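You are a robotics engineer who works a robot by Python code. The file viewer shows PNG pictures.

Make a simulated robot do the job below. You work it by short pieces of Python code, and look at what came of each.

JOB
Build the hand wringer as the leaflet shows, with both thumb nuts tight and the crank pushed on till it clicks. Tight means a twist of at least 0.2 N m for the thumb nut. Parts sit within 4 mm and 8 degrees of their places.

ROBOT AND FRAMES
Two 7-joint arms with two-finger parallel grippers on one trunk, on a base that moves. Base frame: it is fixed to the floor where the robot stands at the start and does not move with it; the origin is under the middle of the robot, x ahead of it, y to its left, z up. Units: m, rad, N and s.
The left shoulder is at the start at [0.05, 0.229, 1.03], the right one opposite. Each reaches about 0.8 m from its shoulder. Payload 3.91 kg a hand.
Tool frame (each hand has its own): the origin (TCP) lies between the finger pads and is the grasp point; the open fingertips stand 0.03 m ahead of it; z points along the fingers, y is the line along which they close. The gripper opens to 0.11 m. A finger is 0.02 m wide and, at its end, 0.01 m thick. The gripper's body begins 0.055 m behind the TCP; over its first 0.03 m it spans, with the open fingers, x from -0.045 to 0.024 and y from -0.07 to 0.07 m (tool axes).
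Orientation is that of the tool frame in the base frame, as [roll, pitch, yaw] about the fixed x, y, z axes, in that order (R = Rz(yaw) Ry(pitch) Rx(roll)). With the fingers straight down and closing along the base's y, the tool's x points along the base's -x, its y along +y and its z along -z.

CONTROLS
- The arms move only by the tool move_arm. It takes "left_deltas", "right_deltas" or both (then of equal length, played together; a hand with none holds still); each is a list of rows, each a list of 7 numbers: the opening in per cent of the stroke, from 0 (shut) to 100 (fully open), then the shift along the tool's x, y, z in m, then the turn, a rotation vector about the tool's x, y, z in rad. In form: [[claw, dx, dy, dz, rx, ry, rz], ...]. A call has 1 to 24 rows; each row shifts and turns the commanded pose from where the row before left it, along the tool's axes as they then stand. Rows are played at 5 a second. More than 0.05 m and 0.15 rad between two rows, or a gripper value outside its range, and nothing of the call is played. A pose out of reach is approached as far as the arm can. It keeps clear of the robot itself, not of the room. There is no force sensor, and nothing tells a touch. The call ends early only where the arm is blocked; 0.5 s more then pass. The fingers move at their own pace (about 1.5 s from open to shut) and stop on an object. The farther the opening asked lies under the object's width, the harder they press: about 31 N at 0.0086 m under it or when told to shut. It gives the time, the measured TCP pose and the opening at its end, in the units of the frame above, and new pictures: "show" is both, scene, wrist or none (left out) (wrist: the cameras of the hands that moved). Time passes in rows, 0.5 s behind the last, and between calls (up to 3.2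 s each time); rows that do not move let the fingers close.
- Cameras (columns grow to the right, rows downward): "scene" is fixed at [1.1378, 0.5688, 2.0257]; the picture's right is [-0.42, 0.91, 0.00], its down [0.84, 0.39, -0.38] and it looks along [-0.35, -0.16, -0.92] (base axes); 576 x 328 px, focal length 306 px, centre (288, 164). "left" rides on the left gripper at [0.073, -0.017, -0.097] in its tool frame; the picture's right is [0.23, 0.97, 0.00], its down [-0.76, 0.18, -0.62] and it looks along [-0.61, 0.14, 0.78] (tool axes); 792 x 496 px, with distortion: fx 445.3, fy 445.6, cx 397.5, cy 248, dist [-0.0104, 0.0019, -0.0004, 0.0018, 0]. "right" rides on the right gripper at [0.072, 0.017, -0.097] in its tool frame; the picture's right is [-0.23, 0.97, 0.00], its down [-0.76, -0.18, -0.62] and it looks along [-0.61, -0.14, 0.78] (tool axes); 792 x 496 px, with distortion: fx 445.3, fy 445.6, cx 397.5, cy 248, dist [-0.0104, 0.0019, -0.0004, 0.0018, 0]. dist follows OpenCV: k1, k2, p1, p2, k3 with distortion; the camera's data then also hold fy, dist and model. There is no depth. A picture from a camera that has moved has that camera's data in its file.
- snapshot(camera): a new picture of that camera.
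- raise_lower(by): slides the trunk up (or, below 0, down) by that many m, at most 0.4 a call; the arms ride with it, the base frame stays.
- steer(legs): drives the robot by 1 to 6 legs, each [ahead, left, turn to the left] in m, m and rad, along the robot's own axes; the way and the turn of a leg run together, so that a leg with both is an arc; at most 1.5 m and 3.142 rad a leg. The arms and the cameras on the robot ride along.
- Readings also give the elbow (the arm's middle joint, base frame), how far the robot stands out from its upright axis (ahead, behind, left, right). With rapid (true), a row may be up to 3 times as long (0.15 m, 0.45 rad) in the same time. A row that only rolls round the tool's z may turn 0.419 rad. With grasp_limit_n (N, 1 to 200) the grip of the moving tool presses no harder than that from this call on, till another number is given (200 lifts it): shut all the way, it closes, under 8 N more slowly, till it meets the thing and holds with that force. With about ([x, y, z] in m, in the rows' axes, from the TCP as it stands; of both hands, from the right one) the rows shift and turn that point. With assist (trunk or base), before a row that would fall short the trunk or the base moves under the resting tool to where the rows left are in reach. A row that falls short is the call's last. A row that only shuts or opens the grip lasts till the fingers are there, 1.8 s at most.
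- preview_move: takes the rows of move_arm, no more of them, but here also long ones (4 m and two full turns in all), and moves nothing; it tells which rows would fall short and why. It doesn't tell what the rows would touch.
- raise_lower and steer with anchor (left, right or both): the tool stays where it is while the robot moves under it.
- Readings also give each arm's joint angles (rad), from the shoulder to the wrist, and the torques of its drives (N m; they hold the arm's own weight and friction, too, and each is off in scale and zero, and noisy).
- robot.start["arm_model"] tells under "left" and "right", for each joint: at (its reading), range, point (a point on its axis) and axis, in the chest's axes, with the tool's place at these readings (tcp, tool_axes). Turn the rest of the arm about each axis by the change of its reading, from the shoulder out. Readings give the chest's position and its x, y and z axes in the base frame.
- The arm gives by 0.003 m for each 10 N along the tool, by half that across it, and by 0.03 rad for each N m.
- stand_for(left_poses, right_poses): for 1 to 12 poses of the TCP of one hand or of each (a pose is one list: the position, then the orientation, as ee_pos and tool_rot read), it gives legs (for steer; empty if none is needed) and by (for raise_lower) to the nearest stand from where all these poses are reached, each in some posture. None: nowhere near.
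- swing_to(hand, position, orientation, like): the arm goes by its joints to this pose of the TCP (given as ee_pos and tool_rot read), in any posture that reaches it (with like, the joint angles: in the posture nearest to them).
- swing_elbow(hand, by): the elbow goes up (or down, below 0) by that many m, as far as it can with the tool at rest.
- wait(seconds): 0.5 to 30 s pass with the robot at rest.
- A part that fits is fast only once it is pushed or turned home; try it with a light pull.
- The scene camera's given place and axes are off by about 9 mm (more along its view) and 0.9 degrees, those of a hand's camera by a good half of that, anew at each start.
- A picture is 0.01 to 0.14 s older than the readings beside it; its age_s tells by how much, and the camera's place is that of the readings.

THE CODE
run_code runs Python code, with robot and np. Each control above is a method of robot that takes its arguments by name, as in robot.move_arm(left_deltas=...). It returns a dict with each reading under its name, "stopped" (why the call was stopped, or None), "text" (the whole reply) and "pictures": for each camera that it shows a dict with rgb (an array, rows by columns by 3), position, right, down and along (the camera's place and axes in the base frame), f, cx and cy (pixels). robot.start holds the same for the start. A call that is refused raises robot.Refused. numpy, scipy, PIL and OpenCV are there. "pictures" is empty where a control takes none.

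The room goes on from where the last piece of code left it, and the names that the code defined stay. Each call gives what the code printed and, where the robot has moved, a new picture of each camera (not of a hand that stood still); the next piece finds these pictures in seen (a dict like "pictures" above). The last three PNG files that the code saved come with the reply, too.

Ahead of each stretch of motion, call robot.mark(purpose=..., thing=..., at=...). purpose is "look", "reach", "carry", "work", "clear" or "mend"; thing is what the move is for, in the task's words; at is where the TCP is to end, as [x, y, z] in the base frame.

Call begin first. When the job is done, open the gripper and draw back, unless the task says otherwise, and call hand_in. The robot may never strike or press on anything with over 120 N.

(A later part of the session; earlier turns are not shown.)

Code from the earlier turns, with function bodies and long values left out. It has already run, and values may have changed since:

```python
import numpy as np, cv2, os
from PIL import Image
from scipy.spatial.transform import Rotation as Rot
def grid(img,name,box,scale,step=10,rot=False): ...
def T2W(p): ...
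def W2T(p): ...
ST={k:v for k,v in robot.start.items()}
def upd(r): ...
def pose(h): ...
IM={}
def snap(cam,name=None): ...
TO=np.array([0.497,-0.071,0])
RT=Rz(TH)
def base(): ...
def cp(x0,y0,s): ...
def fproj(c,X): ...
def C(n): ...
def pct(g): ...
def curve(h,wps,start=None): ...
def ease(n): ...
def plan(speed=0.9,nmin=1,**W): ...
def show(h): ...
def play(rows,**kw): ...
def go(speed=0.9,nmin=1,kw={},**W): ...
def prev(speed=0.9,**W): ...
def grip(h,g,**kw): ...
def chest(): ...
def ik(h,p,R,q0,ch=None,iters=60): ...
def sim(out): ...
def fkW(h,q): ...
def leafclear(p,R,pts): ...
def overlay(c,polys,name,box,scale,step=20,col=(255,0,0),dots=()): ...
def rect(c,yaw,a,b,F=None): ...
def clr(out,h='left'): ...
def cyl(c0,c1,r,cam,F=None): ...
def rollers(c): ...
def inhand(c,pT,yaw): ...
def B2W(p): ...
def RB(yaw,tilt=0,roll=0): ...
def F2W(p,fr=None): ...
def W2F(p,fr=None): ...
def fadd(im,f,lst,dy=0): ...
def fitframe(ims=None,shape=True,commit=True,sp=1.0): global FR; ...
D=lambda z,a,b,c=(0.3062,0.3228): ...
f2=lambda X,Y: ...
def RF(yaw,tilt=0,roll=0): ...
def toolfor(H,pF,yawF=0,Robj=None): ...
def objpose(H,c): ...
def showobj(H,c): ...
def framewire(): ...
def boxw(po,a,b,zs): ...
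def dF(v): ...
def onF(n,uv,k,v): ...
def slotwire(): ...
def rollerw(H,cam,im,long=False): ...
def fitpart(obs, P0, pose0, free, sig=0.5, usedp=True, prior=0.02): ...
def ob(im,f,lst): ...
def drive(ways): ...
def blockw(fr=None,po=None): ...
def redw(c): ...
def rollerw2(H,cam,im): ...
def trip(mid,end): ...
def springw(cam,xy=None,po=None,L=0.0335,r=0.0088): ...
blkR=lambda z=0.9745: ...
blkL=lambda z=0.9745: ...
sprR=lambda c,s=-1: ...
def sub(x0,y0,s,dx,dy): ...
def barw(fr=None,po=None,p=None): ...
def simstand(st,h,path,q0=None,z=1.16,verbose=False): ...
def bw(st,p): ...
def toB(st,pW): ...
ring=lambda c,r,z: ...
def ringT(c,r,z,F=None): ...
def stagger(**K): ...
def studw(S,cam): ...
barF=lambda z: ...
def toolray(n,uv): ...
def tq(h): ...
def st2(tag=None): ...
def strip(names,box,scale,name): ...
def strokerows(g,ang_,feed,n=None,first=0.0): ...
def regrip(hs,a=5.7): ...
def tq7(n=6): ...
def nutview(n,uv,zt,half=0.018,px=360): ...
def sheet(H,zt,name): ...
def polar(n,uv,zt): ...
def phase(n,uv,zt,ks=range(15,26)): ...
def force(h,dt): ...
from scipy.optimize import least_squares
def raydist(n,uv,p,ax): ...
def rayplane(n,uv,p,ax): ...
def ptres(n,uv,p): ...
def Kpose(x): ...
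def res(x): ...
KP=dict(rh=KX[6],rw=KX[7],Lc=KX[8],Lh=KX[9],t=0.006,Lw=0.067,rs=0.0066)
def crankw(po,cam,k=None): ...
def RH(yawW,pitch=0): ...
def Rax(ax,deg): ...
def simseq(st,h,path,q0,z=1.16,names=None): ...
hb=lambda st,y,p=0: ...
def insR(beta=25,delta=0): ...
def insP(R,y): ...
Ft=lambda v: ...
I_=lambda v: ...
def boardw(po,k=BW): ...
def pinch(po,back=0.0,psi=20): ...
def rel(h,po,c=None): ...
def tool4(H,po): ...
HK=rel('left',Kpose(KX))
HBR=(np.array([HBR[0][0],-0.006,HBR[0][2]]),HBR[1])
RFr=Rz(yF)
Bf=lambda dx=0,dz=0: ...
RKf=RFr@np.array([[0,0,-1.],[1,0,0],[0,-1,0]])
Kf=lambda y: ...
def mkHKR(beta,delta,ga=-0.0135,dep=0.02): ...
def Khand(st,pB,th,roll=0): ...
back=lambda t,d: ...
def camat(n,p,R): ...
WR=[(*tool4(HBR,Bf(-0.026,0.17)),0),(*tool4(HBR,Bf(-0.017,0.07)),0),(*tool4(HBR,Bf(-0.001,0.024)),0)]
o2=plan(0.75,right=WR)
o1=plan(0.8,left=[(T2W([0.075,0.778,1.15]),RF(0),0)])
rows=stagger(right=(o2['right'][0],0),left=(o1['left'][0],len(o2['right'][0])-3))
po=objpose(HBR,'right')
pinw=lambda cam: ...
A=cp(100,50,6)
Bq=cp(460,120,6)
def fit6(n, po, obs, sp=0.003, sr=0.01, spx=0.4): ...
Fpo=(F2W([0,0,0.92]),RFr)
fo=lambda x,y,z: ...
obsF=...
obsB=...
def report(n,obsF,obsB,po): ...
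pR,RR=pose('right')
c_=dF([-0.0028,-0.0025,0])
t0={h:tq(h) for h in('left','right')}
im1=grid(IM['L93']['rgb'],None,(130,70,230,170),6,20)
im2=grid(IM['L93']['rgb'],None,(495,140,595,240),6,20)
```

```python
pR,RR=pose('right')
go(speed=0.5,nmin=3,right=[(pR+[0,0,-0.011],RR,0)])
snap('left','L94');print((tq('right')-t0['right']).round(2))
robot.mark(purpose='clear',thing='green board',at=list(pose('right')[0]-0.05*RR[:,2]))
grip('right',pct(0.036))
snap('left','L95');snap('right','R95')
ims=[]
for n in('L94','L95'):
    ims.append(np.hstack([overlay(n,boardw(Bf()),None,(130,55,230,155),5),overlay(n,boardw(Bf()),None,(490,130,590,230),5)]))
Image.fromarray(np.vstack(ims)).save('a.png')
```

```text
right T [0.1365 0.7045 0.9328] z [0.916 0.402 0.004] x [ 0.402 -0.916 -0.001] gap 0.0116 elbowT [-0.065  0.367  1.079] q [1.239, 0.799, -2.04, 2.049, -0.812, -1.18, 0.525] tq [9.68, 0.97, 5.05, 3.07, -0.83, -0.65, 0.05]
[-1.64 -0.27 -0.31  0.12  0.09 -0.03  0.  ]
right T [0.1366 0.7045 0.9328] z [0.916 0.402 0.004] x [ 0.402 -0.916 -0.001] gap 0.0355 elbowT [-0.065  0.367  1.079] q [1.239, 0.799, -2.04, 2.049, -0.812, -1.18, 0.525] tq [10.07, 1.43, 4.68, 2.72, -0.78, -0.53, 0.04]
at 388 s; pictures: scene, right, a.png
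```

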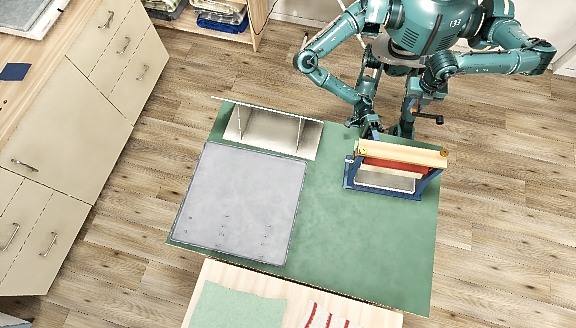

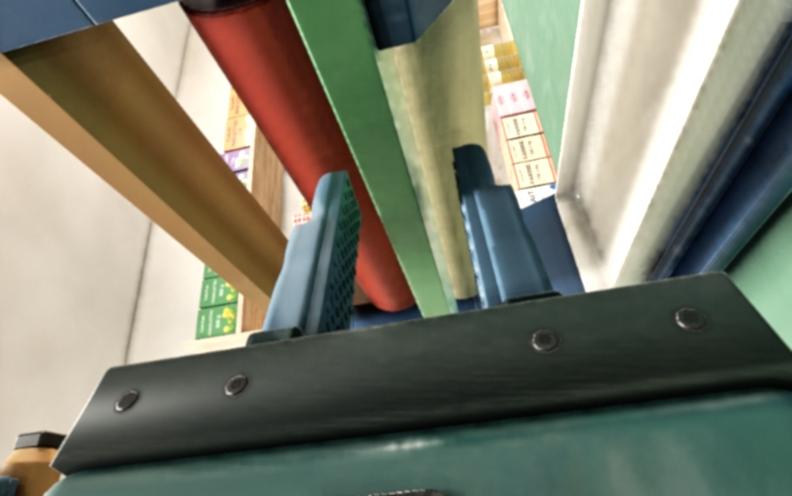

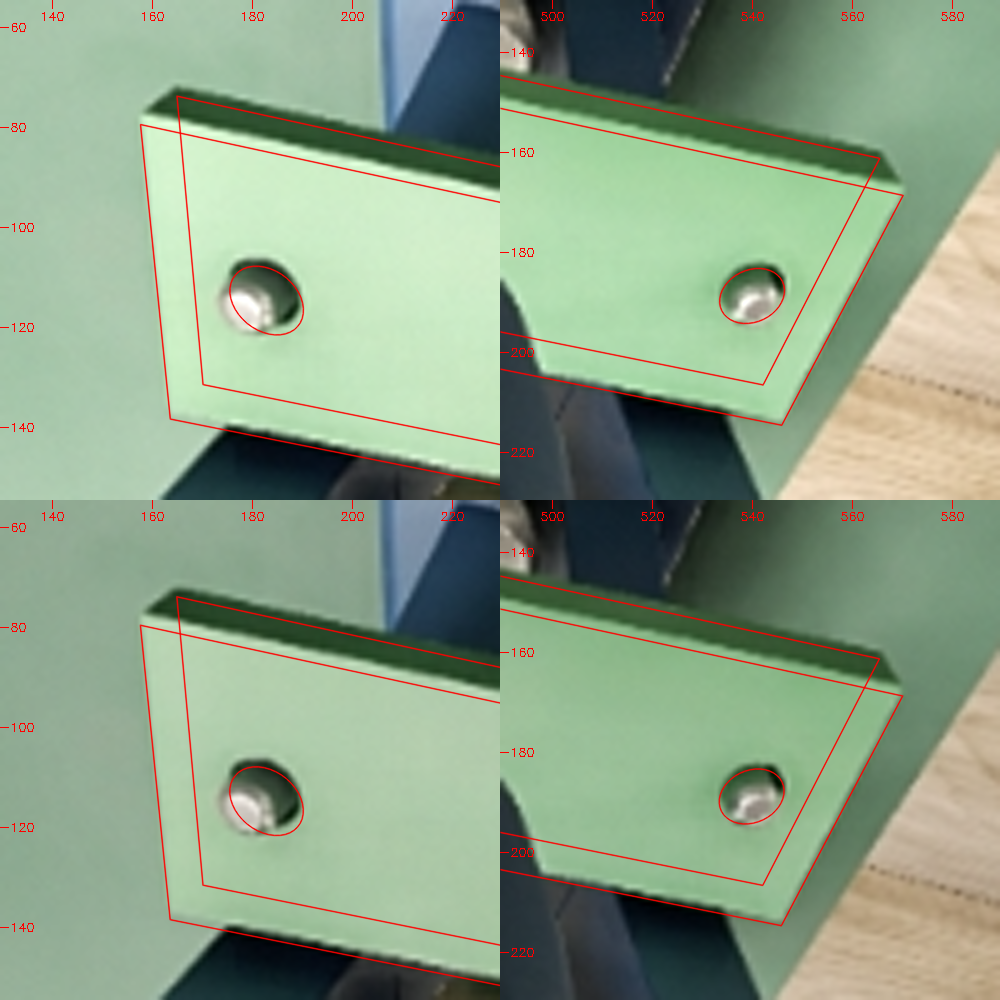

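```python
def boxpts(lo,hi,d=0.006):
    g=[np.linspace(a,b,max(2,int(np.ceil((b-a)/d))+1)) for a,b in zip(lo,hi)];P=np.stack(np.meshgrid(*g,indexing='ij'),-1).reshape(-1,3)
    return P[(np.isclose(P,lo)|np.isclose(P,hi)).any(1)]
FRP=np.vstack([boxpts([-.0335,s*.1352-.0096,.814],[.0335,s*.1352+.0096,1.04]) for s in(1,-1)]+[boxpts([-.029,-.15,1.04],[.029,.15,1.0535]),boxpts([-.082,-.15,.924],[-.038,.15,.936]),boxpts([-.085,-.162,.798],[.085,.162,.814],.01),boxpts([-.025,-.12,.894],[.025,.12,.994],.01)]
   +[boxpts([-s*.0202-.0135,s*.1352-.0135,1.054],[-s*.0202+.0135,s*.1352+.0135,1.07]) for s in(1,-1)]+[boxpts([-.018,s*.15-.005,.972],[.018,s*.15+.005,1.0]) for s in(1,-1)])
FRW=F2W([0,0,0])+FRP@RFr.T
LF=np.array([[0.016+(0.15)*u,y,0.803+0.257*u] for u in np.linspace(0,1,40) for y in np.linspace(0.066,0.487,50)]);LFW=TO+LF@RT.T
def segd(P,a,b):
    v=b-a;t=np.clip((P-a)@v/max(v@v,1e-12),0,1);return np.linalg.norm(P-a-t[:,None]*v,axis=1).min()
def handd(P,p,R,el,h,gap=0.024,K=None):
    Q=(P-p)@R;A_=np.array;s=1 if h=='right' else -1;d={}
    d['fing']=min(segd(Q,A_([0,k*(gap/2+.008),-.055]),A_([0,k*(gap/2+.005),.022]))-.011 for k in(1,-1))
    d['body']=np.linalg.norm(np.maximum(np.maximum(A_([-.045,-.07,-.11])-Q,Q-A_([.024,.07,-.055])),0),axis=1).min()
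    d['wrist']=segd(Q,A_([0,0,-.12]),A_([0,0,-.19]))-.039
    d['cam']=np.linalg.norm(Q-[.083,s*.017,-.108],axis=1).min()-.028
    d['arm']=segd(P,p-.19*R[:,2],el)-.04
    if K is not None:
        k=(Q-K[0])@K[1];d['crank']=min(segd(k,A_([-.008,0,0]),A_([-.017,0,0]))-.012,segd(k,A_([-.022,0,0]),A_([-.022,.087,0]))-.008,segd(k,A_([-.03,.085,0]),A_([-.081,.085,0]))-.012)
    m=min(d,key=d.get);return m,round(float(d[m]),3)
def chk(h,wps,q0=None,start=None,dz=0,K=None,gap=.024,every=2,speed=0.9):
    L_,f_=curve(h,wps,start);n=max(2,int(np.ceil(L_/speed)));q=np.array(ST[h+'_joint angles'] if q0 is None else q0);c0,cR_=chest();ch=(c0+[0,0,dz],cR_)
    for i,u in enumerate(np.linspace(0,1,n+1)):
        p,R,g=f_(u);q,e,pts=ik(h,p,R,q,ch)
        if i%every==0 or i==n: print('%2d'%i,W2F(p).round(3),'el',W2T(pts[3]).round(2),q.round(2),'%.3f'%e,'leaf',handd(LFW,p,R,pts[3],h,gap,K),'frame',handd(FRW,p,R,pts[3],h,gap,K))
    return q
HKR=mkHKR(25,7)
Kh=Khand(base(),[0.475,-0.005,1.105],8,-15)
print(W2F(Kh[0]))
for dz in(0,0.09):
    print('--- trunk',dz)
    pb=back(pose('right'),0.05)
    q=chk('right',[pb,back(tool4(HKR,Kh),0.05),tool4(HKR,Kh)],dz=dz,every=3,gap=.04)
    chk('left',[tool4(HK,Kh)],dz=dz,K=HK,every=20)
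    Ka=(F2W([-0.03,-0.17,1.13]),Rax(dF([0,1,0]),-45)@RKf)
    Kb=(F2W([0.025,-0.195,1.03]),Rax(dF([1,0,0]),-12)@RKf)
    chk('right',[tool4(HKR,Ka),tool4(HKR,Kb),tool4(HKR,Kf(-0.193)),tool4(HKR,Kf(-0.159))],q0=q,start=tool4(HKR,Kh),dz=dz,K=HKR,every=1)
```

```text
[-0.1044  0.0446  1.105 ]
--- trunk 0
 0 [-0.085 -0.068  0.933] el [-0.06  0.37  1.08] [ 1.24  0.8  -2.04  2.05 -0.81 -1.18  0.52] 0.000 leaf ('cam', 0.071) frame ('fing', 0.005)
 3 [-0.156 -0.064  0.998] el [-0.09  0.33  1.12] [ 1.39  0.96 -2.08  2.44 -0.64 -1.18  0.23] 0.000 leaf ('cam', 0.109) frame ('fing', 0.055)
 6 [-0.159 -0.001  1.123] el [-0.05  0.38  1.08] [ 1.18  0.75 -1.16  2.44  0.32 -1.19 -0.63] 0.026 leaf ('arm', 0.158) frame ('fing', 0.11)
 7 [-0.119  0.022  1.113] el [-0.05  0.4   1.07] [ 1.16  0.69 -1.19  2.37  0.24 -1.16 -0.63] 0.000 leaf ('arm', 0.147) frame ('fing', 0.069)
 0 [-0.142  0.007  1.15 ] el [-0.05  1.04  1.3 ] [ 2.03  0.08 -1.61  1.34  2.02 -1.68  1.26] 0.000 leaf ('body', 0.268) frame ('crank', 0.084)
13 [-0.015  0.018  1.137] el [-0.04  1.03  1.28] [ 1.97  0.05 -1.78  0.88  2.17 -1.45  2.54] 0.000 leaf ('crank', 0.27) frame ('crank', 0.047)
 0 [-0.119  0.022  1.113] el [-0.05  0.4   1.07] [ 1.16  0.69 -1.19  2.37  0.24 -1.16 -0.63] 0.000 leaf ('arm', 0.147) frame ('crank', 0.047)
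 1 [-0.107 -0.026  1.125] el [-0.07  0.36  1.09] [ 1.21  0.85 -1.1   2.36  0.51 -1.1  -0.64] 0.000 leaf ('cam', 0.154) frame ('crank', 0.047)
 2 [-0.095 -0.071  1.134] el [-0.09  0.33  1.11] [ 1.26  0.98 -1.04  2.32  0.78 -1.04 -0.7 ] 0.000 leaf ('cam', 0.126) frame ('crank', 0.035)
 3 [-0.084 -0.112  1.139] el [-0.11  0.31  1.13] [ 1.3   1.08 -1.    2.23  1.04 -1.02 -0.79] 0.000 leaf ('cam', 0.108) frame ('crank', 0.021)
 4 [-0.072 -0.146  1.143] el [-0.12  0.3   1.14] [ 1.33  1.13 -0.99  2.13  1.25 -1.04 -0.88] 0.000 leaf ('cam', 0.099) frame ('crank', 0.012)
 5 [-0.06  -0.173  1.144] el [-0.12  0.3   1.14] [ 1.36  1.13 -0.98  2.01  1.4  -1.11 -0.95] 0.000 leaf ('cam', 0.097) frame ('crank', 0.018)
 6 [-0.047 -0.189  1.144] el [-0.11  0.31  1.15] [ 1.4   1.09 -0.98  1.88  1.5  -1.21 -0.97] 0.000 leaf ('cam', 0.097) frame ('crank', 0.032)
 7 [-0.033 -0.195  1.143] el [-0.09  0.32  1.15] [ 1.45  1.01 -1.    1.75  1.55 -1.33 -0.98] 0.000 leaf ('crank', 0.097) frame ('crank', 0.04)
 8 [-0.018 -0.199  1.137] el [-0.07  0.34  1.16] [ 1.5   0.92 -1.04  1.59  1.58 -1.46 -1.01] 0.000 leaf ('body', 0.098) frame ('crank', 0.046)
 9 [-0.003 -0.203  1.124] el [-0.05  0.36  1.16] [ 1.53  0.83 -1.08  1.42  1.59 -1.56 -1.04] 0.000 leaf ('body', 0.093) frame ('crank', 0.044)
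10 [ 0.01  -0.207  1.108] el [-0.04  0.38  1.17] [ 1.56  0.74 -1.12  1.25  1.6  -1.65 -1.08] 0.000 leaf ('body', 0.087) frame ('crank', 0.038)
11 [ 0.02  -0.21   1.088] el [-0.02  0.41  1.17] [ 1.57  0.65 -1.17  1.06  1.6  -1.74 -1.13] 0.000 leaf ('body', 0.081) frame ('crank', 0.038)
12 [ 0.026 -0.212  1.065] el [-0.01  0.44  1.17] [ 1.58  0.55 -1.22  0.87  1.59 -1.81 -1.18] 0.000 leaf ('body', 0.075) frame ('crank', 0.04)
13 [ 0.026 -0.213  1.037] el [-0.    0.45  1.16] [ 1.54  0.51 -1.23  0.78  1.61 -1.82 -1.22] 0.000 leaf ('body', 0.06) frame ('crank', 0.039)
14 [ 0.017 -0.215  0.981] el [-0.01  0.43  1.13] [ 1.41  0.59 -1.2   0.88  1.65 -1.71 -1.23] 0.000 leaf ('body', 0.035) frame ('crank', 0.037)
15 [ 0.005 -0.215  0.939] el [-0.03  0.41  1.1 ] [ 1.3   0.64 -1.17  0.94  1.69 -1.63 -1.26] 0.000 leaf ('arm', 0.008) frame ('body', 0.042)
16 [ 0.002 -0.181  0.937] el [-0.02  0.42  1.09] [ 1.28  0.61 -1.17  0.99  1.7  -1.59 -1.19] 0.000 leaf ('arm', 0.004) frame ('body', 0.009)
--- trunk 0.09
 0 [-0.085 -0.068  0.933] el [-0.06  0.4   1.12] [ 1.06  0.68 -2.08  1.78 -0.98 -1.21  0.69] 0.000 leaf ('cam', 0.071) frame ('fing', 0.005)
 3 [-0.156 -0.064  0.998] el [-0.08  0.35  1.16] [ 1.18  0.86 -2.14  2.21 -0.89 -1.21  0.39] 0.000 leaf ('cam', 0.109) frame ('fing', 0.055)
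 6 [-0.159 -0.001  1.123] el [-0.04  0.37  1.25] [ 1.58  0.78 -1.98  2.47 -0.19 -1.15 -0.01] 0.000 leaf ('cam', 0.197) frame ('fing', 0.11)
 7 [-0.119  0.022  1.113] el [-0.03  0.4   1.24] [ 1.56  0.69 -1.96  2.3  -0.17 -1.08  0.02] 0.000 leaf ('cam', 0.19) frame ('fing', 0.069)
 0 [-0.142  0.007  1.15 ] el [-0.04  1.05  1.35] [ 1.91  0.11 -1.71  1.47  1.91 -1.51  1.32] 0.000 leaf ('body', 0.268) frame ('crank', 0.084)
13 [-0.015  0.018  1.137] el [-0.03  1.05  1.33] [ 1.83  0.1  -1.82  1.03  2.07 -1.28  2.58] 0.000 leaf ('crank', 0.27) frame ('crank', 0.047)
 0 [-0.119  0.022  1.113] el [-0.03  0.4   1.24] [ 1.56  0.69 -1.96  2.3  -0.17 -1.08  0.02] 0.000 leaf ('cam', 0.19) frame ('crank', 0.047)
 1 [-0.107 -0.026  1.125] el [-0.06  0.35  1.27] [ 1.67  0.87 -1.96  2.33  0.02 -0.91  0.01] 0.000 leaf ('cam', 0.154) frame ('crank', 0.047)
 2 [-0.095 -0.071  1.134] el [-0.1   0.32  1.28] [ 1.8   1.01 -2.    2.32  0.25 -0.74 -0.07] 0.000 leaf ('cam', 0.126) frame ('crank', 0.035)
 3 [-0.084 -0.112  1.139] el [-0.12  0.3   1.3 ] [ 1.95  1.11 -2.09  2.26  0.55 -0.6  -0.22] 0.000 leaf ('cam', 0.108) frame ('crank', 0.021)
 4 [-0.072 -0.146  1.143] el [-0.14  0.3   1.32] [ 2.12  1.14 -2.22  2.17  0.92 -0.5  -0.46] 0.000 leaf ('cam', 0.099) frame ('crank', 0.012)
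 5 [-0.06  -0.173  1.144] el [-0.15  0.3   1.33] [ 2.24  1.13 -2.33  2.07  1.32 -0.48 -0.72] 0.000 leaf ('cam', 0.097) frame ('crank', 0.018)
 6 [-0.047 -0.189  1.144] el [-0.14  0.3   1.34] [ 2.26  1.09 -2.34  1.95  1.66 -0.53 -0.94] 0.000 leaf ('cam', 0.097) frame ('crank', 0.032)
 7 [-0.033 -0.195  1.143] el [-0.12  0.32  1.35] [ 2.23  1.02 -2.31  1.82  1.87 -0.64 -1.06] 0.000 leaf ('crank', 0.097) frame ('crank', 0.04)
 8 [-0.018 -0.199  1.137] el [-0.1   0.34  1.35] [ 2.17  0.93 -2.27  1.67  2.02 -0.77 -1.14] 0.000 leaf ('body', 0.098) frame ('crank', 0.046)
 9 [-0.003 -0.203  1.124] el [-0.08  0.36  1.35] [ 2.11  0.83 -2.25  1.51  2.13 -0.9  -1.2 ] 0.000 leaf ('body', 0.093) frame ('crank', 0.044)
10 [ 0.01  -0.207  1.108] el [-0.05  0.38  1.35] [ 2.03  0.73 -2.24  1.33  2.22 -1.03 -1.25] 0.000 leaf ('body', 0.087) frame ('crank', 0.038)
11 [ 0.02  -0.21   1.088] el [-0.03  0.41  1.33] [ 1.94  0.63 -2.23  1.14  2.29 -1.16 -1.3 ] 0.000 leaf ('body', 0.081) frame ('crank', 0.038)
12 [ 0.026 -0.212  1.065] el [-0.01  0.44  1.31] [ 1.84  0.52 -2.23  0.93  2.34 -1.3  -1.34] 0.000 leaf ('body', 0.075) frame ('crank', 0.04)
13 [ 0.026 -0.213  1.037] el [-0.    0.46  1.29] [ 1.75  0.47 -2.22  0.8   2.38 -1.36 -1.39] 0.000 leaf ('body', 0.06) frame ('crank', 0.039)
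14 [ 0.017 -0.215  0.981] el [-0.    0.45  1.26] [ 1.63  0.51 -2.19  0.8   2.42 -1.27 -1.47] 0.000 leaf ('body', 0.035) frame ('crank', 0.037)
15 [ 0.005 -0.215  0.939] el [-0.01  0.44  1.23] [ 1.54  0.54 -2.15  0.8   2.46 -1.21 -1.55] 0.000 leaf ('body', 0.027) frame ('body', 0.042)
16 [ 0.002 -0.181  0.937] el [-0.    0.45  1.23] [ 1.54  0.51 -2.15  0.86  2.46 -1.16 -1.49] 0.000 leaf ('arm', 0.045) frame ('body', 0.009)
at 388 s; pictures: none, as the robot has not moved
```

```python
pR,RR=pose('right')
go(speed=0.6,nmin=3,right=[(pR-0.05*RR[:,2],RR,pct(0.04))])
Kh=Khand(base(),[0.48,-0.012,1.105],8,-15)
robot.mark(purpose='reach',thing='crank (hand-over to the right hand)',at=list(tool4(HKR,Kh)[0]))
r=upd(robot.raise_lower(by=0.09,anchor='left'));print(r['stopped'],chest()[0]);show('left');show('right')
o1=plan(0.9,left=[(*tool4(HK,Kh),0)]);o2=plan(0.8,right=[(*back(tool4(HKR,Kh),0.04),pct(0.046))])
rows=stagger(left=(o1['left'][0],0),right=(o2['right'][0],len(o1['left'][0])-3))
print(len(rows['left']),robot.preview_move(left_deltas=rows['left'],right_deltas=rows['right'])['text'])
sim(o1);sim(o2)
```

```text
right T [0.089  0.683  0.9322] z [0.916 0.4   0.004] x [ 0.4   -0.916 -0.003] gap 0.0397 elbowT [-0.082  0.343  1.074] q [1.211, 0.895, -2.103, 2.197, -0.897, -1.257, 0.492] tq [8.13, 1.9, 3.83, 3.38, -0.86, -0.47, 0.05]
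None [0.0118 0.6428 1.2481]
left T [0.0748 0.7772 1.1504] z [-0.     0.001 -1.   ] x [-0.997 -0.074 -0.   ] gap 0.0228 elbowT [-0.04   1.058  1.353] q [1.913, 0.113, -1.705, 1.471, 1.92, -1.515, 1.312] tq [13.8, 1.45, 6.4, -2.06, 0.12, 0.03, -0.02]
right T [0.0882 0.6849 1.0223] z [0.916 0.402 0.003] x [ 0.402 -0.916 -0.003] gap 0.0397 elbowT [-0.084  0.344  1.167] q [1.211, 0.897, -2.101, 2.201, -0.895, -1.255, 0.489] tq [9.37, 2.26, 4.03, 3.71, -0.85, -0.53, -0.03]
15 every row is in reach
left 0 tcp [0.075 0.777 1.15 ] wr [0.075 0.777 1.34 ] el [-0.04   1.055  1.35 ] q [ 1.91  0.11 -1.71  1.47  1.92 -1.52  1.32] 0.0
left 3 tcp [0.101 0.78  1.148] wr [0.107 0.79  1.337] el [-0.037  1.054  1.344] q [ 1.89  0.11 -1.73  1.36  1.96 -1.49  1.54] 0.0
left 6 tcp [0.132 0.783 1.145] wr [0.14  0.808 1.333] el [-0.035  1.052  1.337] q [ 1.87  0.1  -1.75  1.23  2.01 -1.45  1.83] 0.0
left 9 tcp [0.163 0.786 1.142] wr [0.167 0.825 1.328] el [-0.033  1.049  1.33 ] q [ 1.85  0.09 -1.78  1.11  2.05 -1.39  2.12] 0.0
left 12 tcp [0.194 0.789 1.139] wr [0.189 0.839 1.322] el [-0.031  1.044  1.325] q [ 1.84  0.07 -1.81  1.01  2.08 -1.32  2.43] 0.0
left 14 tcp [0.206 0.79  1.137] wr [0.196 0.843 1.319] el [-0.03   1.041  1.323] q [ 1.83  0.06 -1.82  0.96  2.09 -1.3   2.56] 0.0001
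right 0 tcp [0.088 0.685 1.022] wr [-0.086  0.609  1.022] el [-0.084  0.345  1.166] q [ 1.21  0.9  -2.1   2.21 -0.89 -1.26  0.49] 0.0
right 3 tcp [0.073 0.749 1.105] wr [-0.083  0.646  1.139] el [-0.054  0.361  1.232] q [ 1.54  0.83 -2.03  2.42 -0.33 -1.12  0.08] 0.0001
right 4 tcp [0.07  0.762 1.121] wr [-0.081  0.655  1.163] el [-0.047  0.369  1.251] q [ 1.62  0.8  -2.01  2.44 -0.19 -1.1   0.02] 0.0
at 391 s; pictures: scene, right
```

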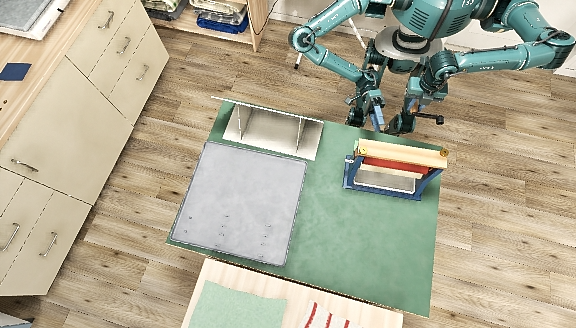

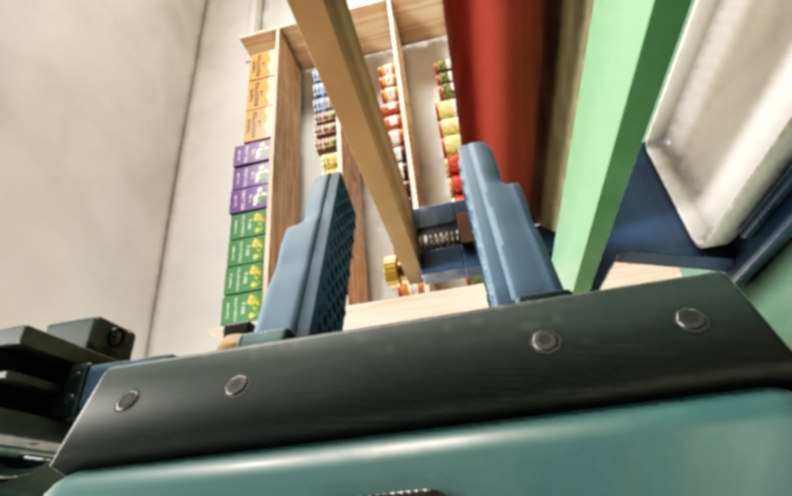

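```python
play(rows)
snap('left','L96');snap('right','R96')
Kn=objpose(HK,'left')
overlay('R96',crankw(Kn,C('R96')),'a.png',(250,0,560,260),4)
overlay('L96',crankw(Kn,C('L96')),'b.png',(450,150,792,440),3)
```

```text
left T [0.2063 0.7901 1.1364] z [ 0.053 -0.281 -0.958] x [ 0.222 -0.932  0.286] gap 0.0228 elbowT [-0.03   1.041  1.325] q [1.815, 0.066, -1.803, 0.97, 2.058, -1.297, 2.566] tq [16.39, 1.31, 5.51, -1.93, 0.36, 0.35, -0.02]
right T [0.0703 0.7598 1.122 ] z [ 0.796  0.567 -0.211] x [ 0.603 -0.775  0.189] gap 0.0454 elbowT [-0.048  0.368  1.256] q [1.616, 0.799, -2.028, 2.435, -0.216, -1.1, 0.031] tq [9.88, 0.77, 4.81, 1.88, -0.93, -0.34, 0.04]
at 395 s; pictures: scene, right, left, a.png, b.png
```

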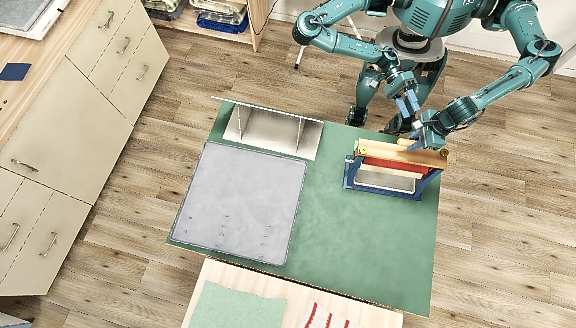

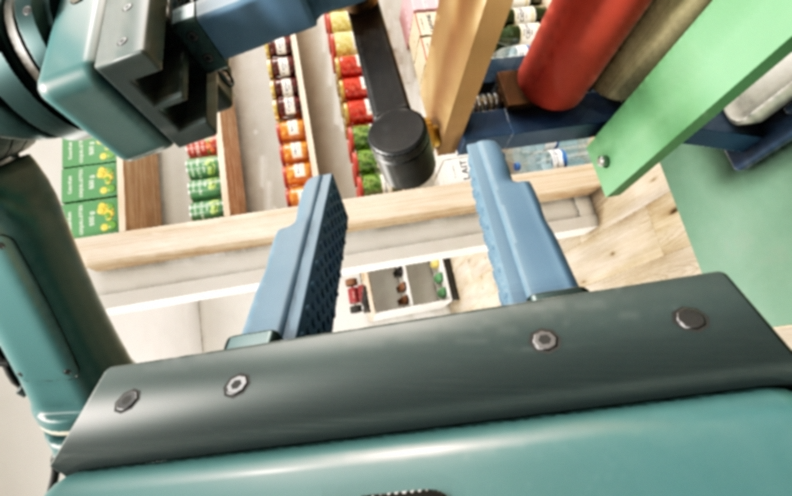

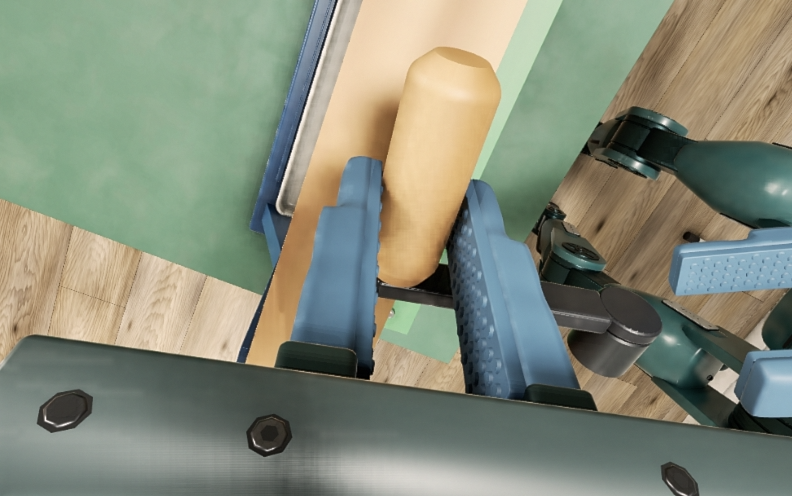

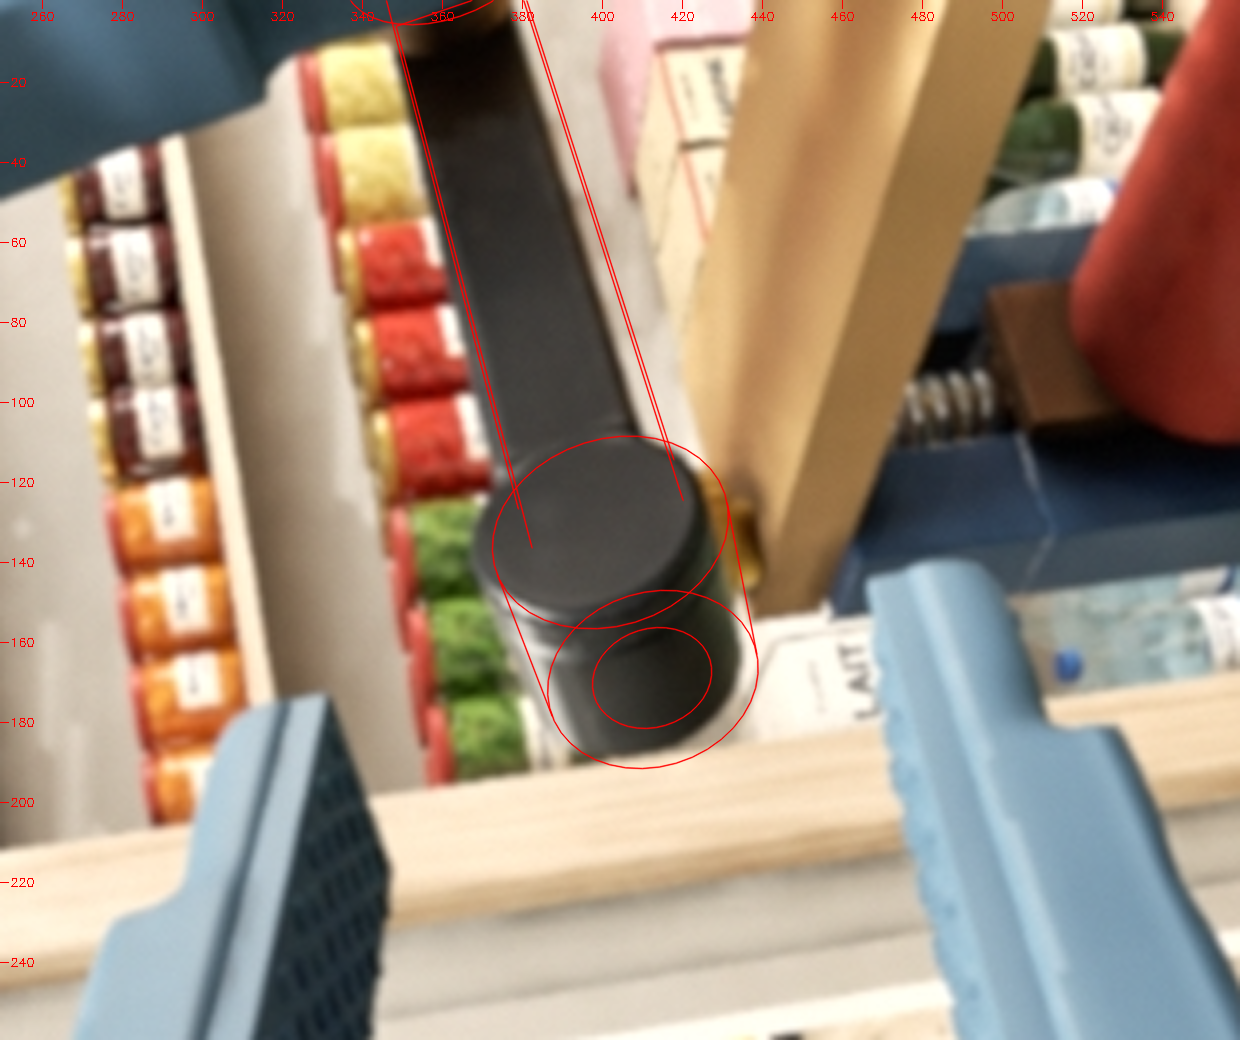

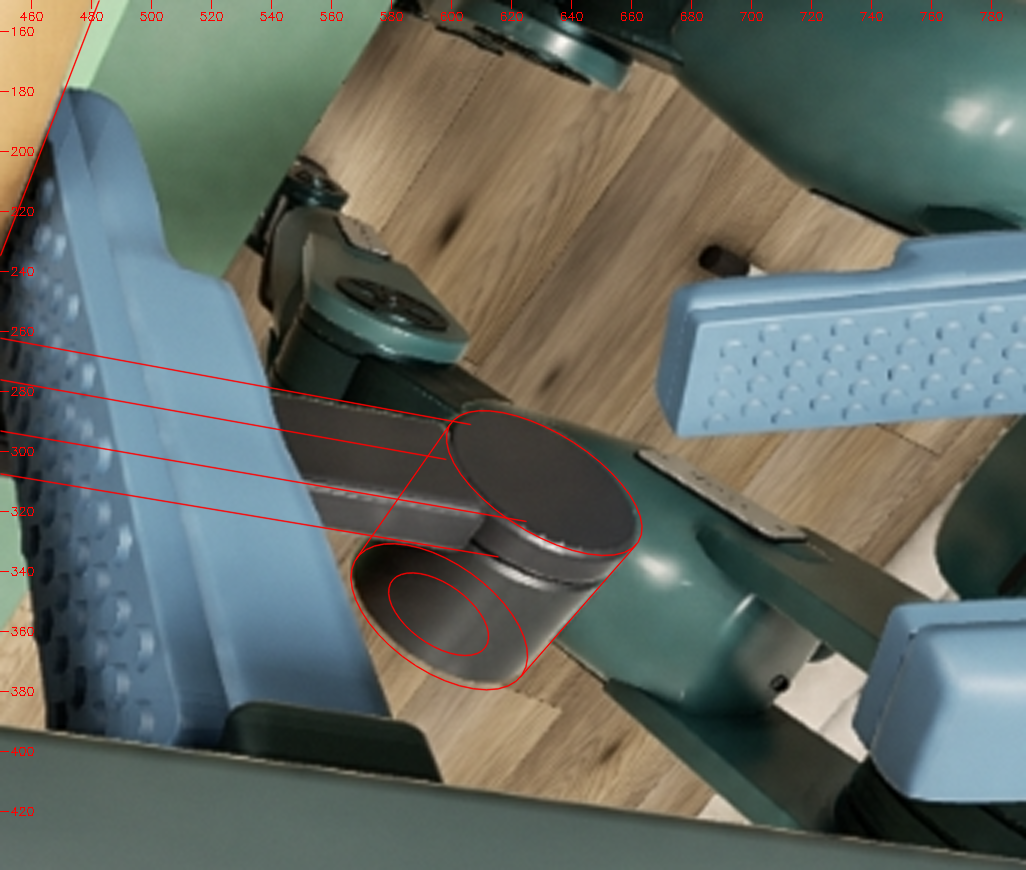

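```python
c=C('R96');Xb=Kn[0]-KP['Lh']*Kn[1][:,0];uvb=cp(250,0,4)(588,527);sh=-ptres('R96',uvb,Xb);print(sh@c['tR'])
Kn2=(Kn[0]+sh,Kn[1]);Pt,Rt_=tool4(HKR,Kn2);pR,RR=pose('right');print((Pt-pR)@RR,np.degrees(Rot.from_matrix(RR.T@Rt_).as_rotvec()).round(2))
go(speed=0.45,nmin=3,right=[(Pt-0.02*Rt_[:,2],Rt_,pct(0.042)),(Pt,Rt_,pct(0.036))])
snap('left','L97');snap('right','R97')
Kw=(pose('right')[0]+pose('right')[1]@HKR[0],pose('right')[1]@HKR[1])
overlay('R97',crankw(Kw,C('R97')),'a.png',(280,20,540,290),4)
grid(IM['L97']['rgb'],'b.png',(500,200,792,440),3.5,20)
```

```text
[ 0.0006 -0.0019  0.0001]
[-0.0025 -0.0009  0.042 ] [-0.26 -0.01  0.23]
right T [0.104  0.7871 1.1132] z [ 0.796  0.566 -0.215] x [ 0.602 -0.776  0.186] gap 0.0364 elbowT [-0.03   0.396  1.25 ] q [1.592, 0.696, -1.984, 2.281, -0.18, -1.049, 0.045] tq [10.32, 0.39, 5.12, 1.56, -0.81, -0.24, 0.03]
at 396 s; pictures: scene, right, a.png, b.png
```

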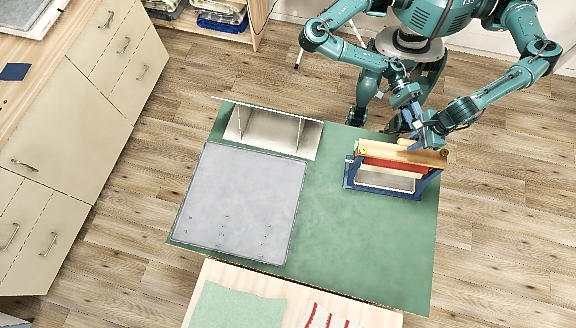

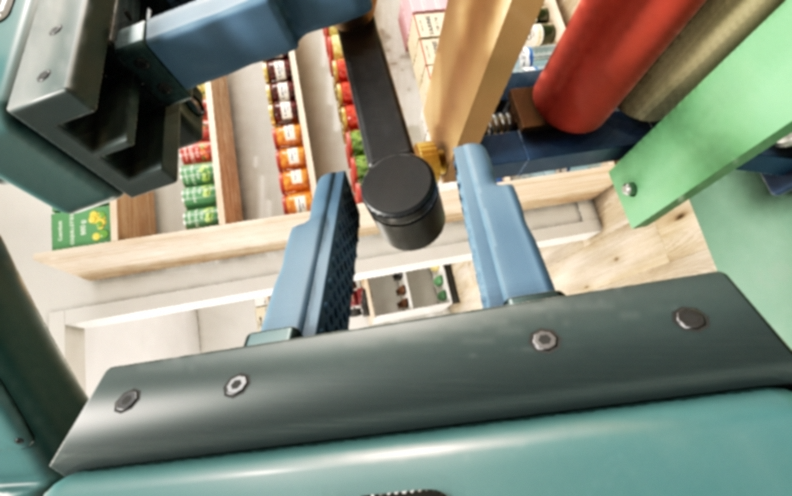

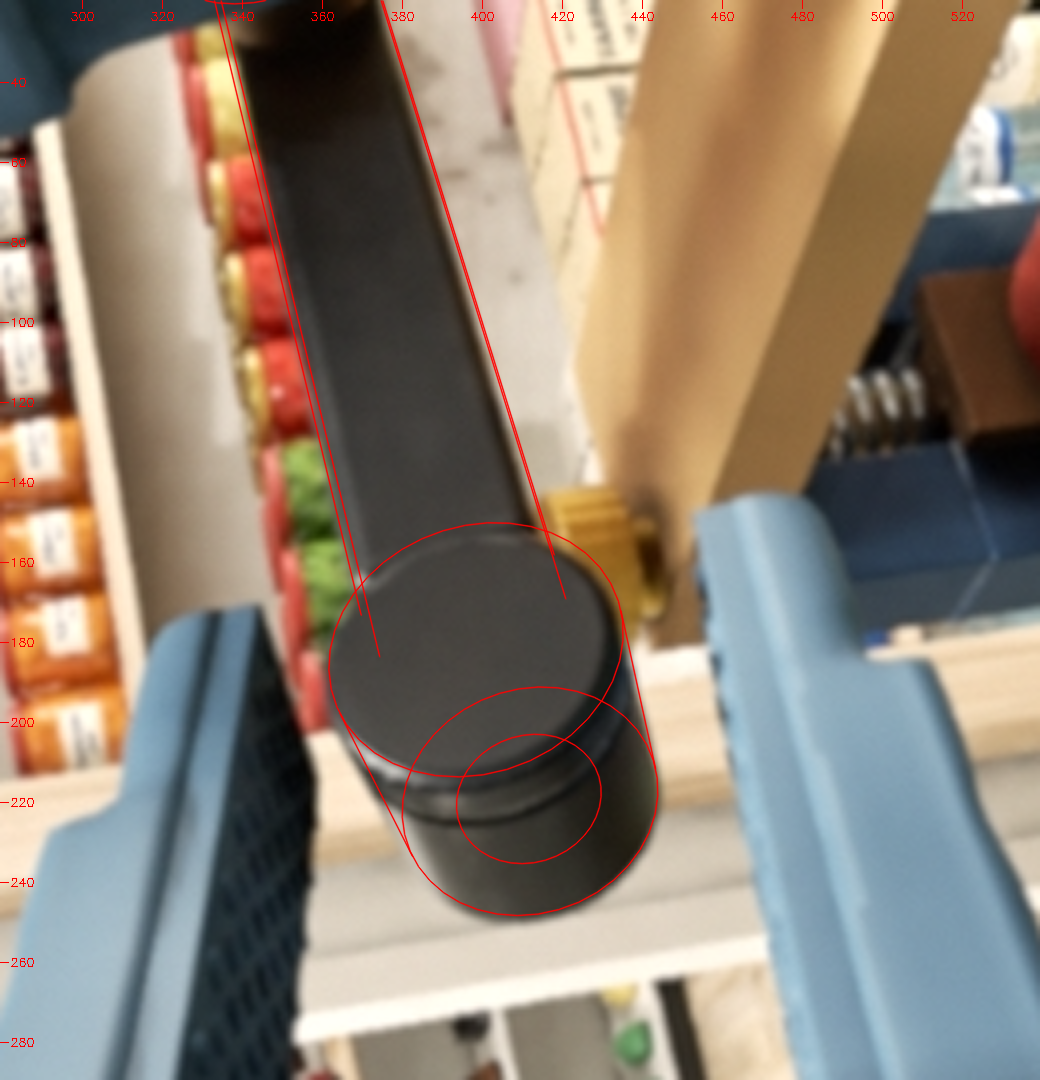

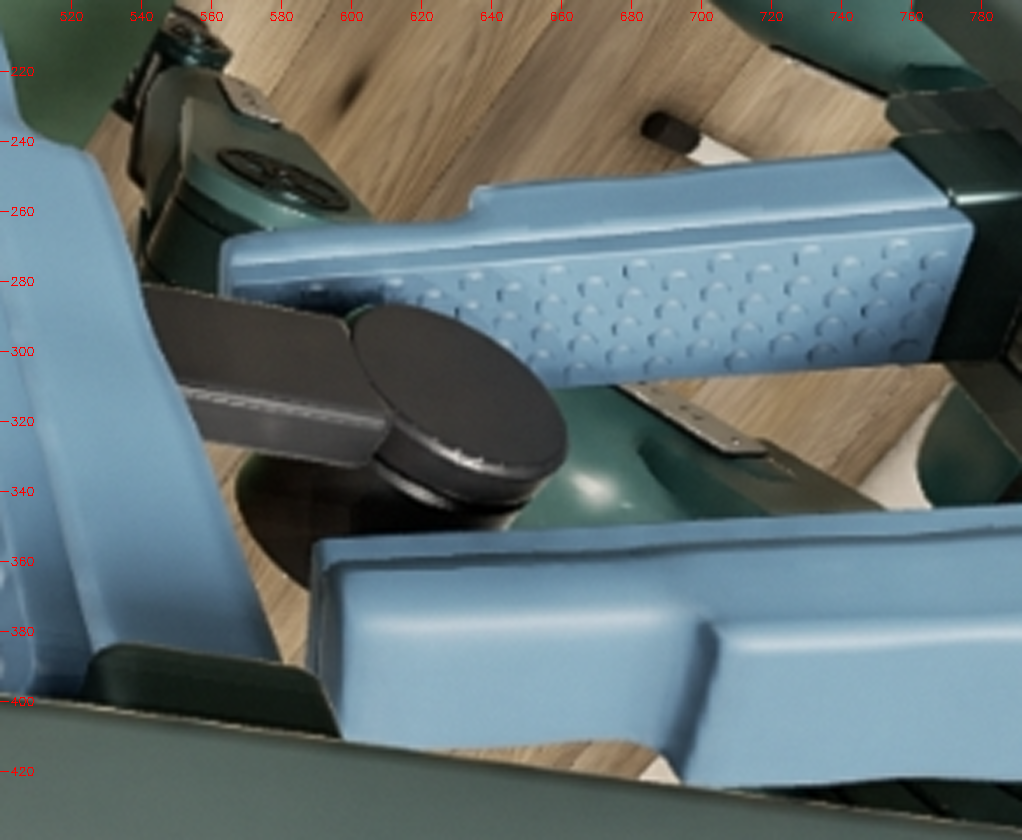

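```python
grip('right',0)
snap('left','L98');snap('right','R98')
robot.mark(purpose='clear',thing='crank (left hand lets go)',at=list(pose('left')[0]-0.04*pose('left')[1][:,2]))
grip('left',pct(0.04))
snap('left','L99');snap('right','R99')
Kw=objpose(HKR,'R99')
overlay('R99',crankw(Kw,C('R99')),'a.png',(280,0,540,270),4)
overlay('L99',crankw(objpose(HK,'L99'),C('L99')),'b.png',(340,20,720,400),2.8)
```

```text
right T [0.104  0.7869 1.1133] z [ 0.794  0.566 -0.221] x [ 0.604 -0.774  0.189] gap 0.0233 elbowT [-0.028  0.396  1.253] q [1.595, 0.695, -1.986, 2.281, -0.173, -1.047, 0.04] tq [10.75, 0.11, 4.75, 1.66, -0.7, -0.11, 0.1]
left T [0.2059 0.7906 1.1375] z [ 0.053 -0.278 -0.959] x [ 0.225 -0.932  0.283] gap 0.0399 elbowT [-0.028  1.041  1.324] q [1.815, 0.065, -1.801, 0.967, 2.059, -1.3, 2.564] tq [14.6, 0.69, 5.1, -1.83, 0.26, 0.38, -0.02]
at 397 s; pictures: scene, right, left, a.png, b.png
```

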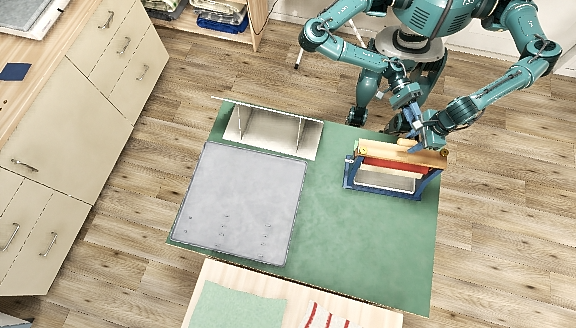

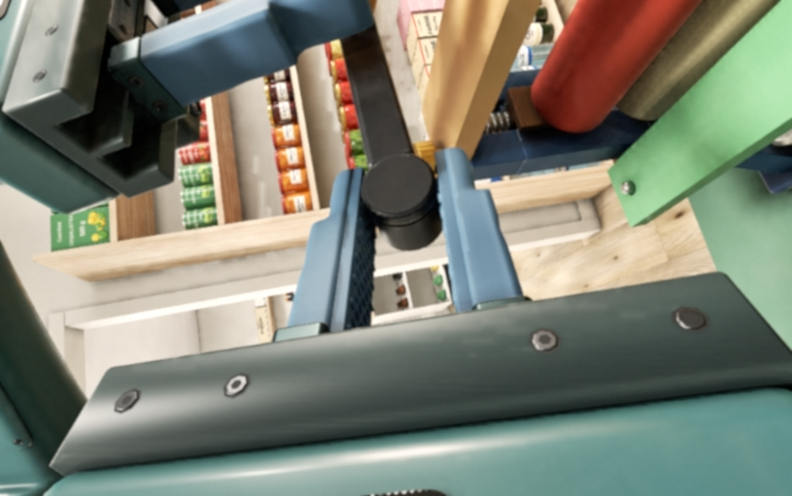

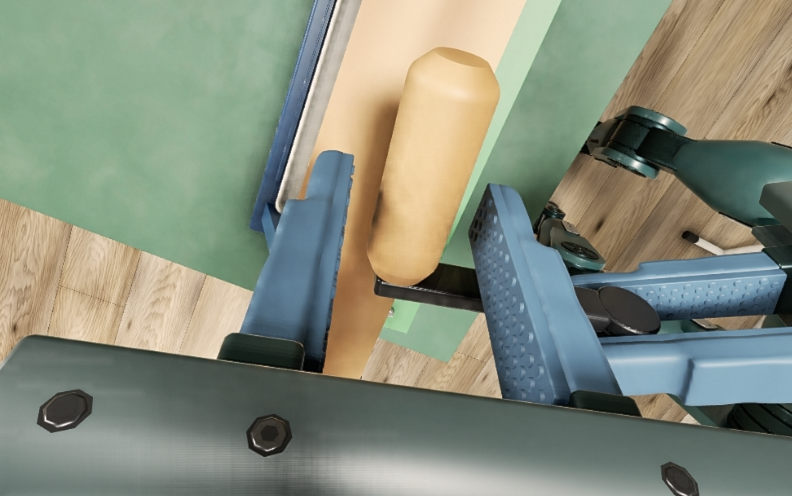

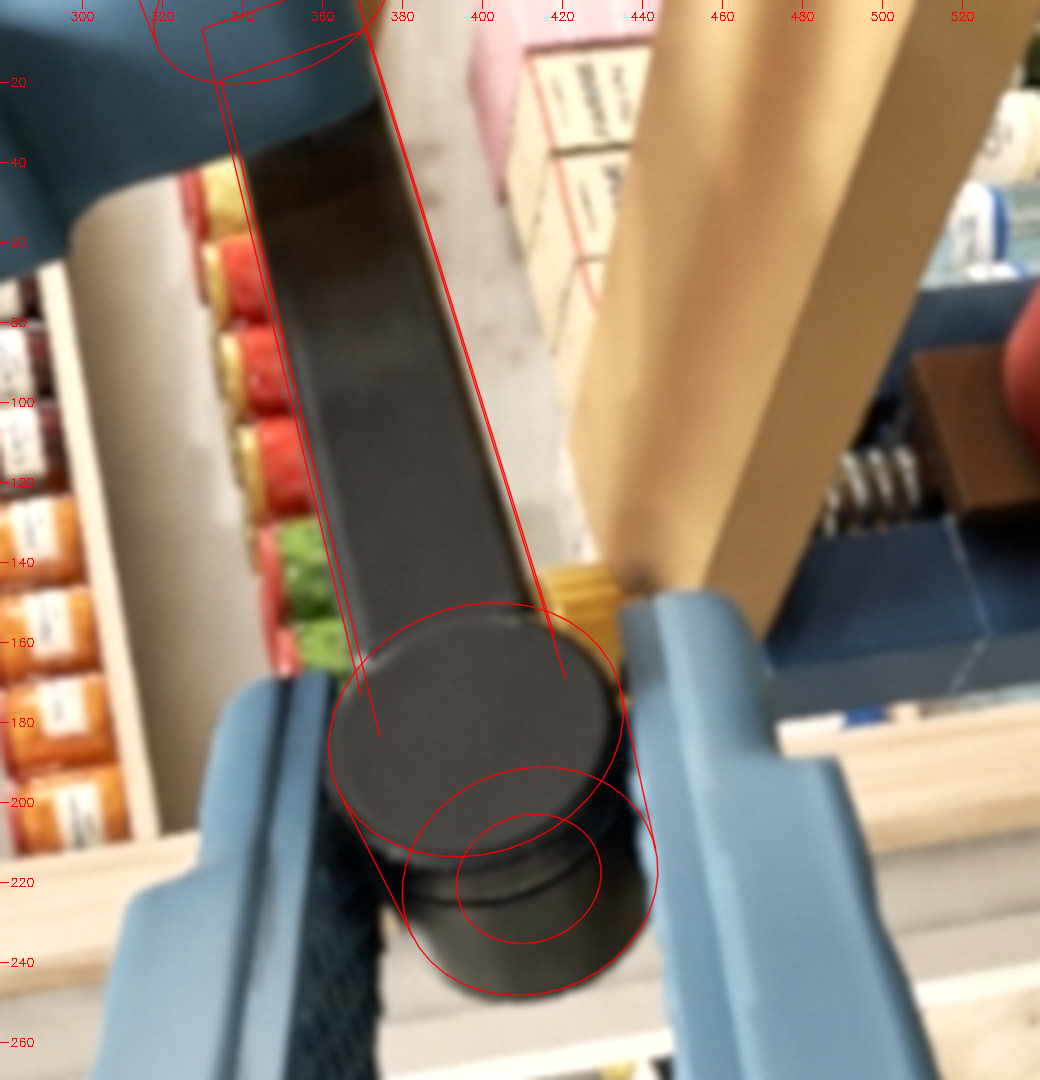

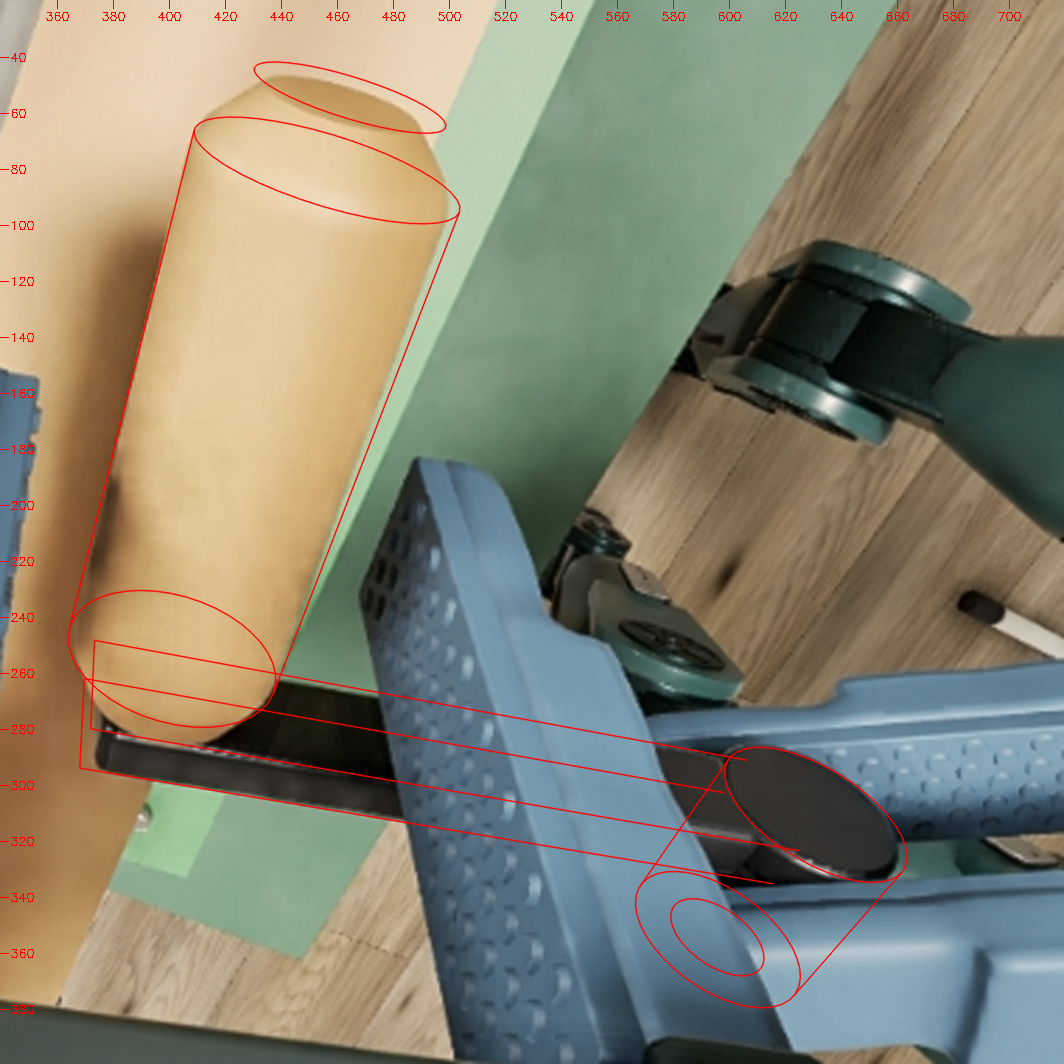

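```python
HKR=(HKR[0]+[-0.0004,0,-0.0003],HKR[1])
SH=dict(x=0.0,z=0.919,yt=-0.18,yc0=-0.151,yc1=-0.158,r=0.006,rc=0.010)
def shaftw(cam,s=None):
    s=s or SH;return cyl([s['x'],s['yc1'],s['z']],[s['x'],s['yt'],s['z']],s['r'],cam,F2W)+cyl([s['x'],s['yc0'],s['z']],[s['x'],s['yc1'],s['z']],s['rc'],cam,F2W)
def tile(n,polys,X,half=36,sc=5):
    u=fproj(C(n),X[None])[0].round().astype(int);x0=max(0,min(792-2*half,u[0]-half));y0=max(0,min(496-2*half,u[1]-half))
    im=overlay(n,polys,None,(x0,y0,x0+2*half,y0+2*half),sc,step=20);cv2.putText(im,n,(5,im.shape[0]-6),0,0.5,(255,0,255),1);return im
def sheet2(ims,name,k=4):
    ims=list(ims)
    while len(ims)%k: ims.append(ims[0]*0)
    Image.fromarray(np.vstack([np.hstack(ims[i:i+k]) for i in range(0,len(ims),k)])).save(name)
sheet2([tile(n,shaftw(C(n))+framewire(),F2W([0,-0.165,0.919])) for n in('R52','R60','R61','R62','R75','R76','R80','R85')],'a.png')
```

```text
at 397 s; pictures: a.png
```

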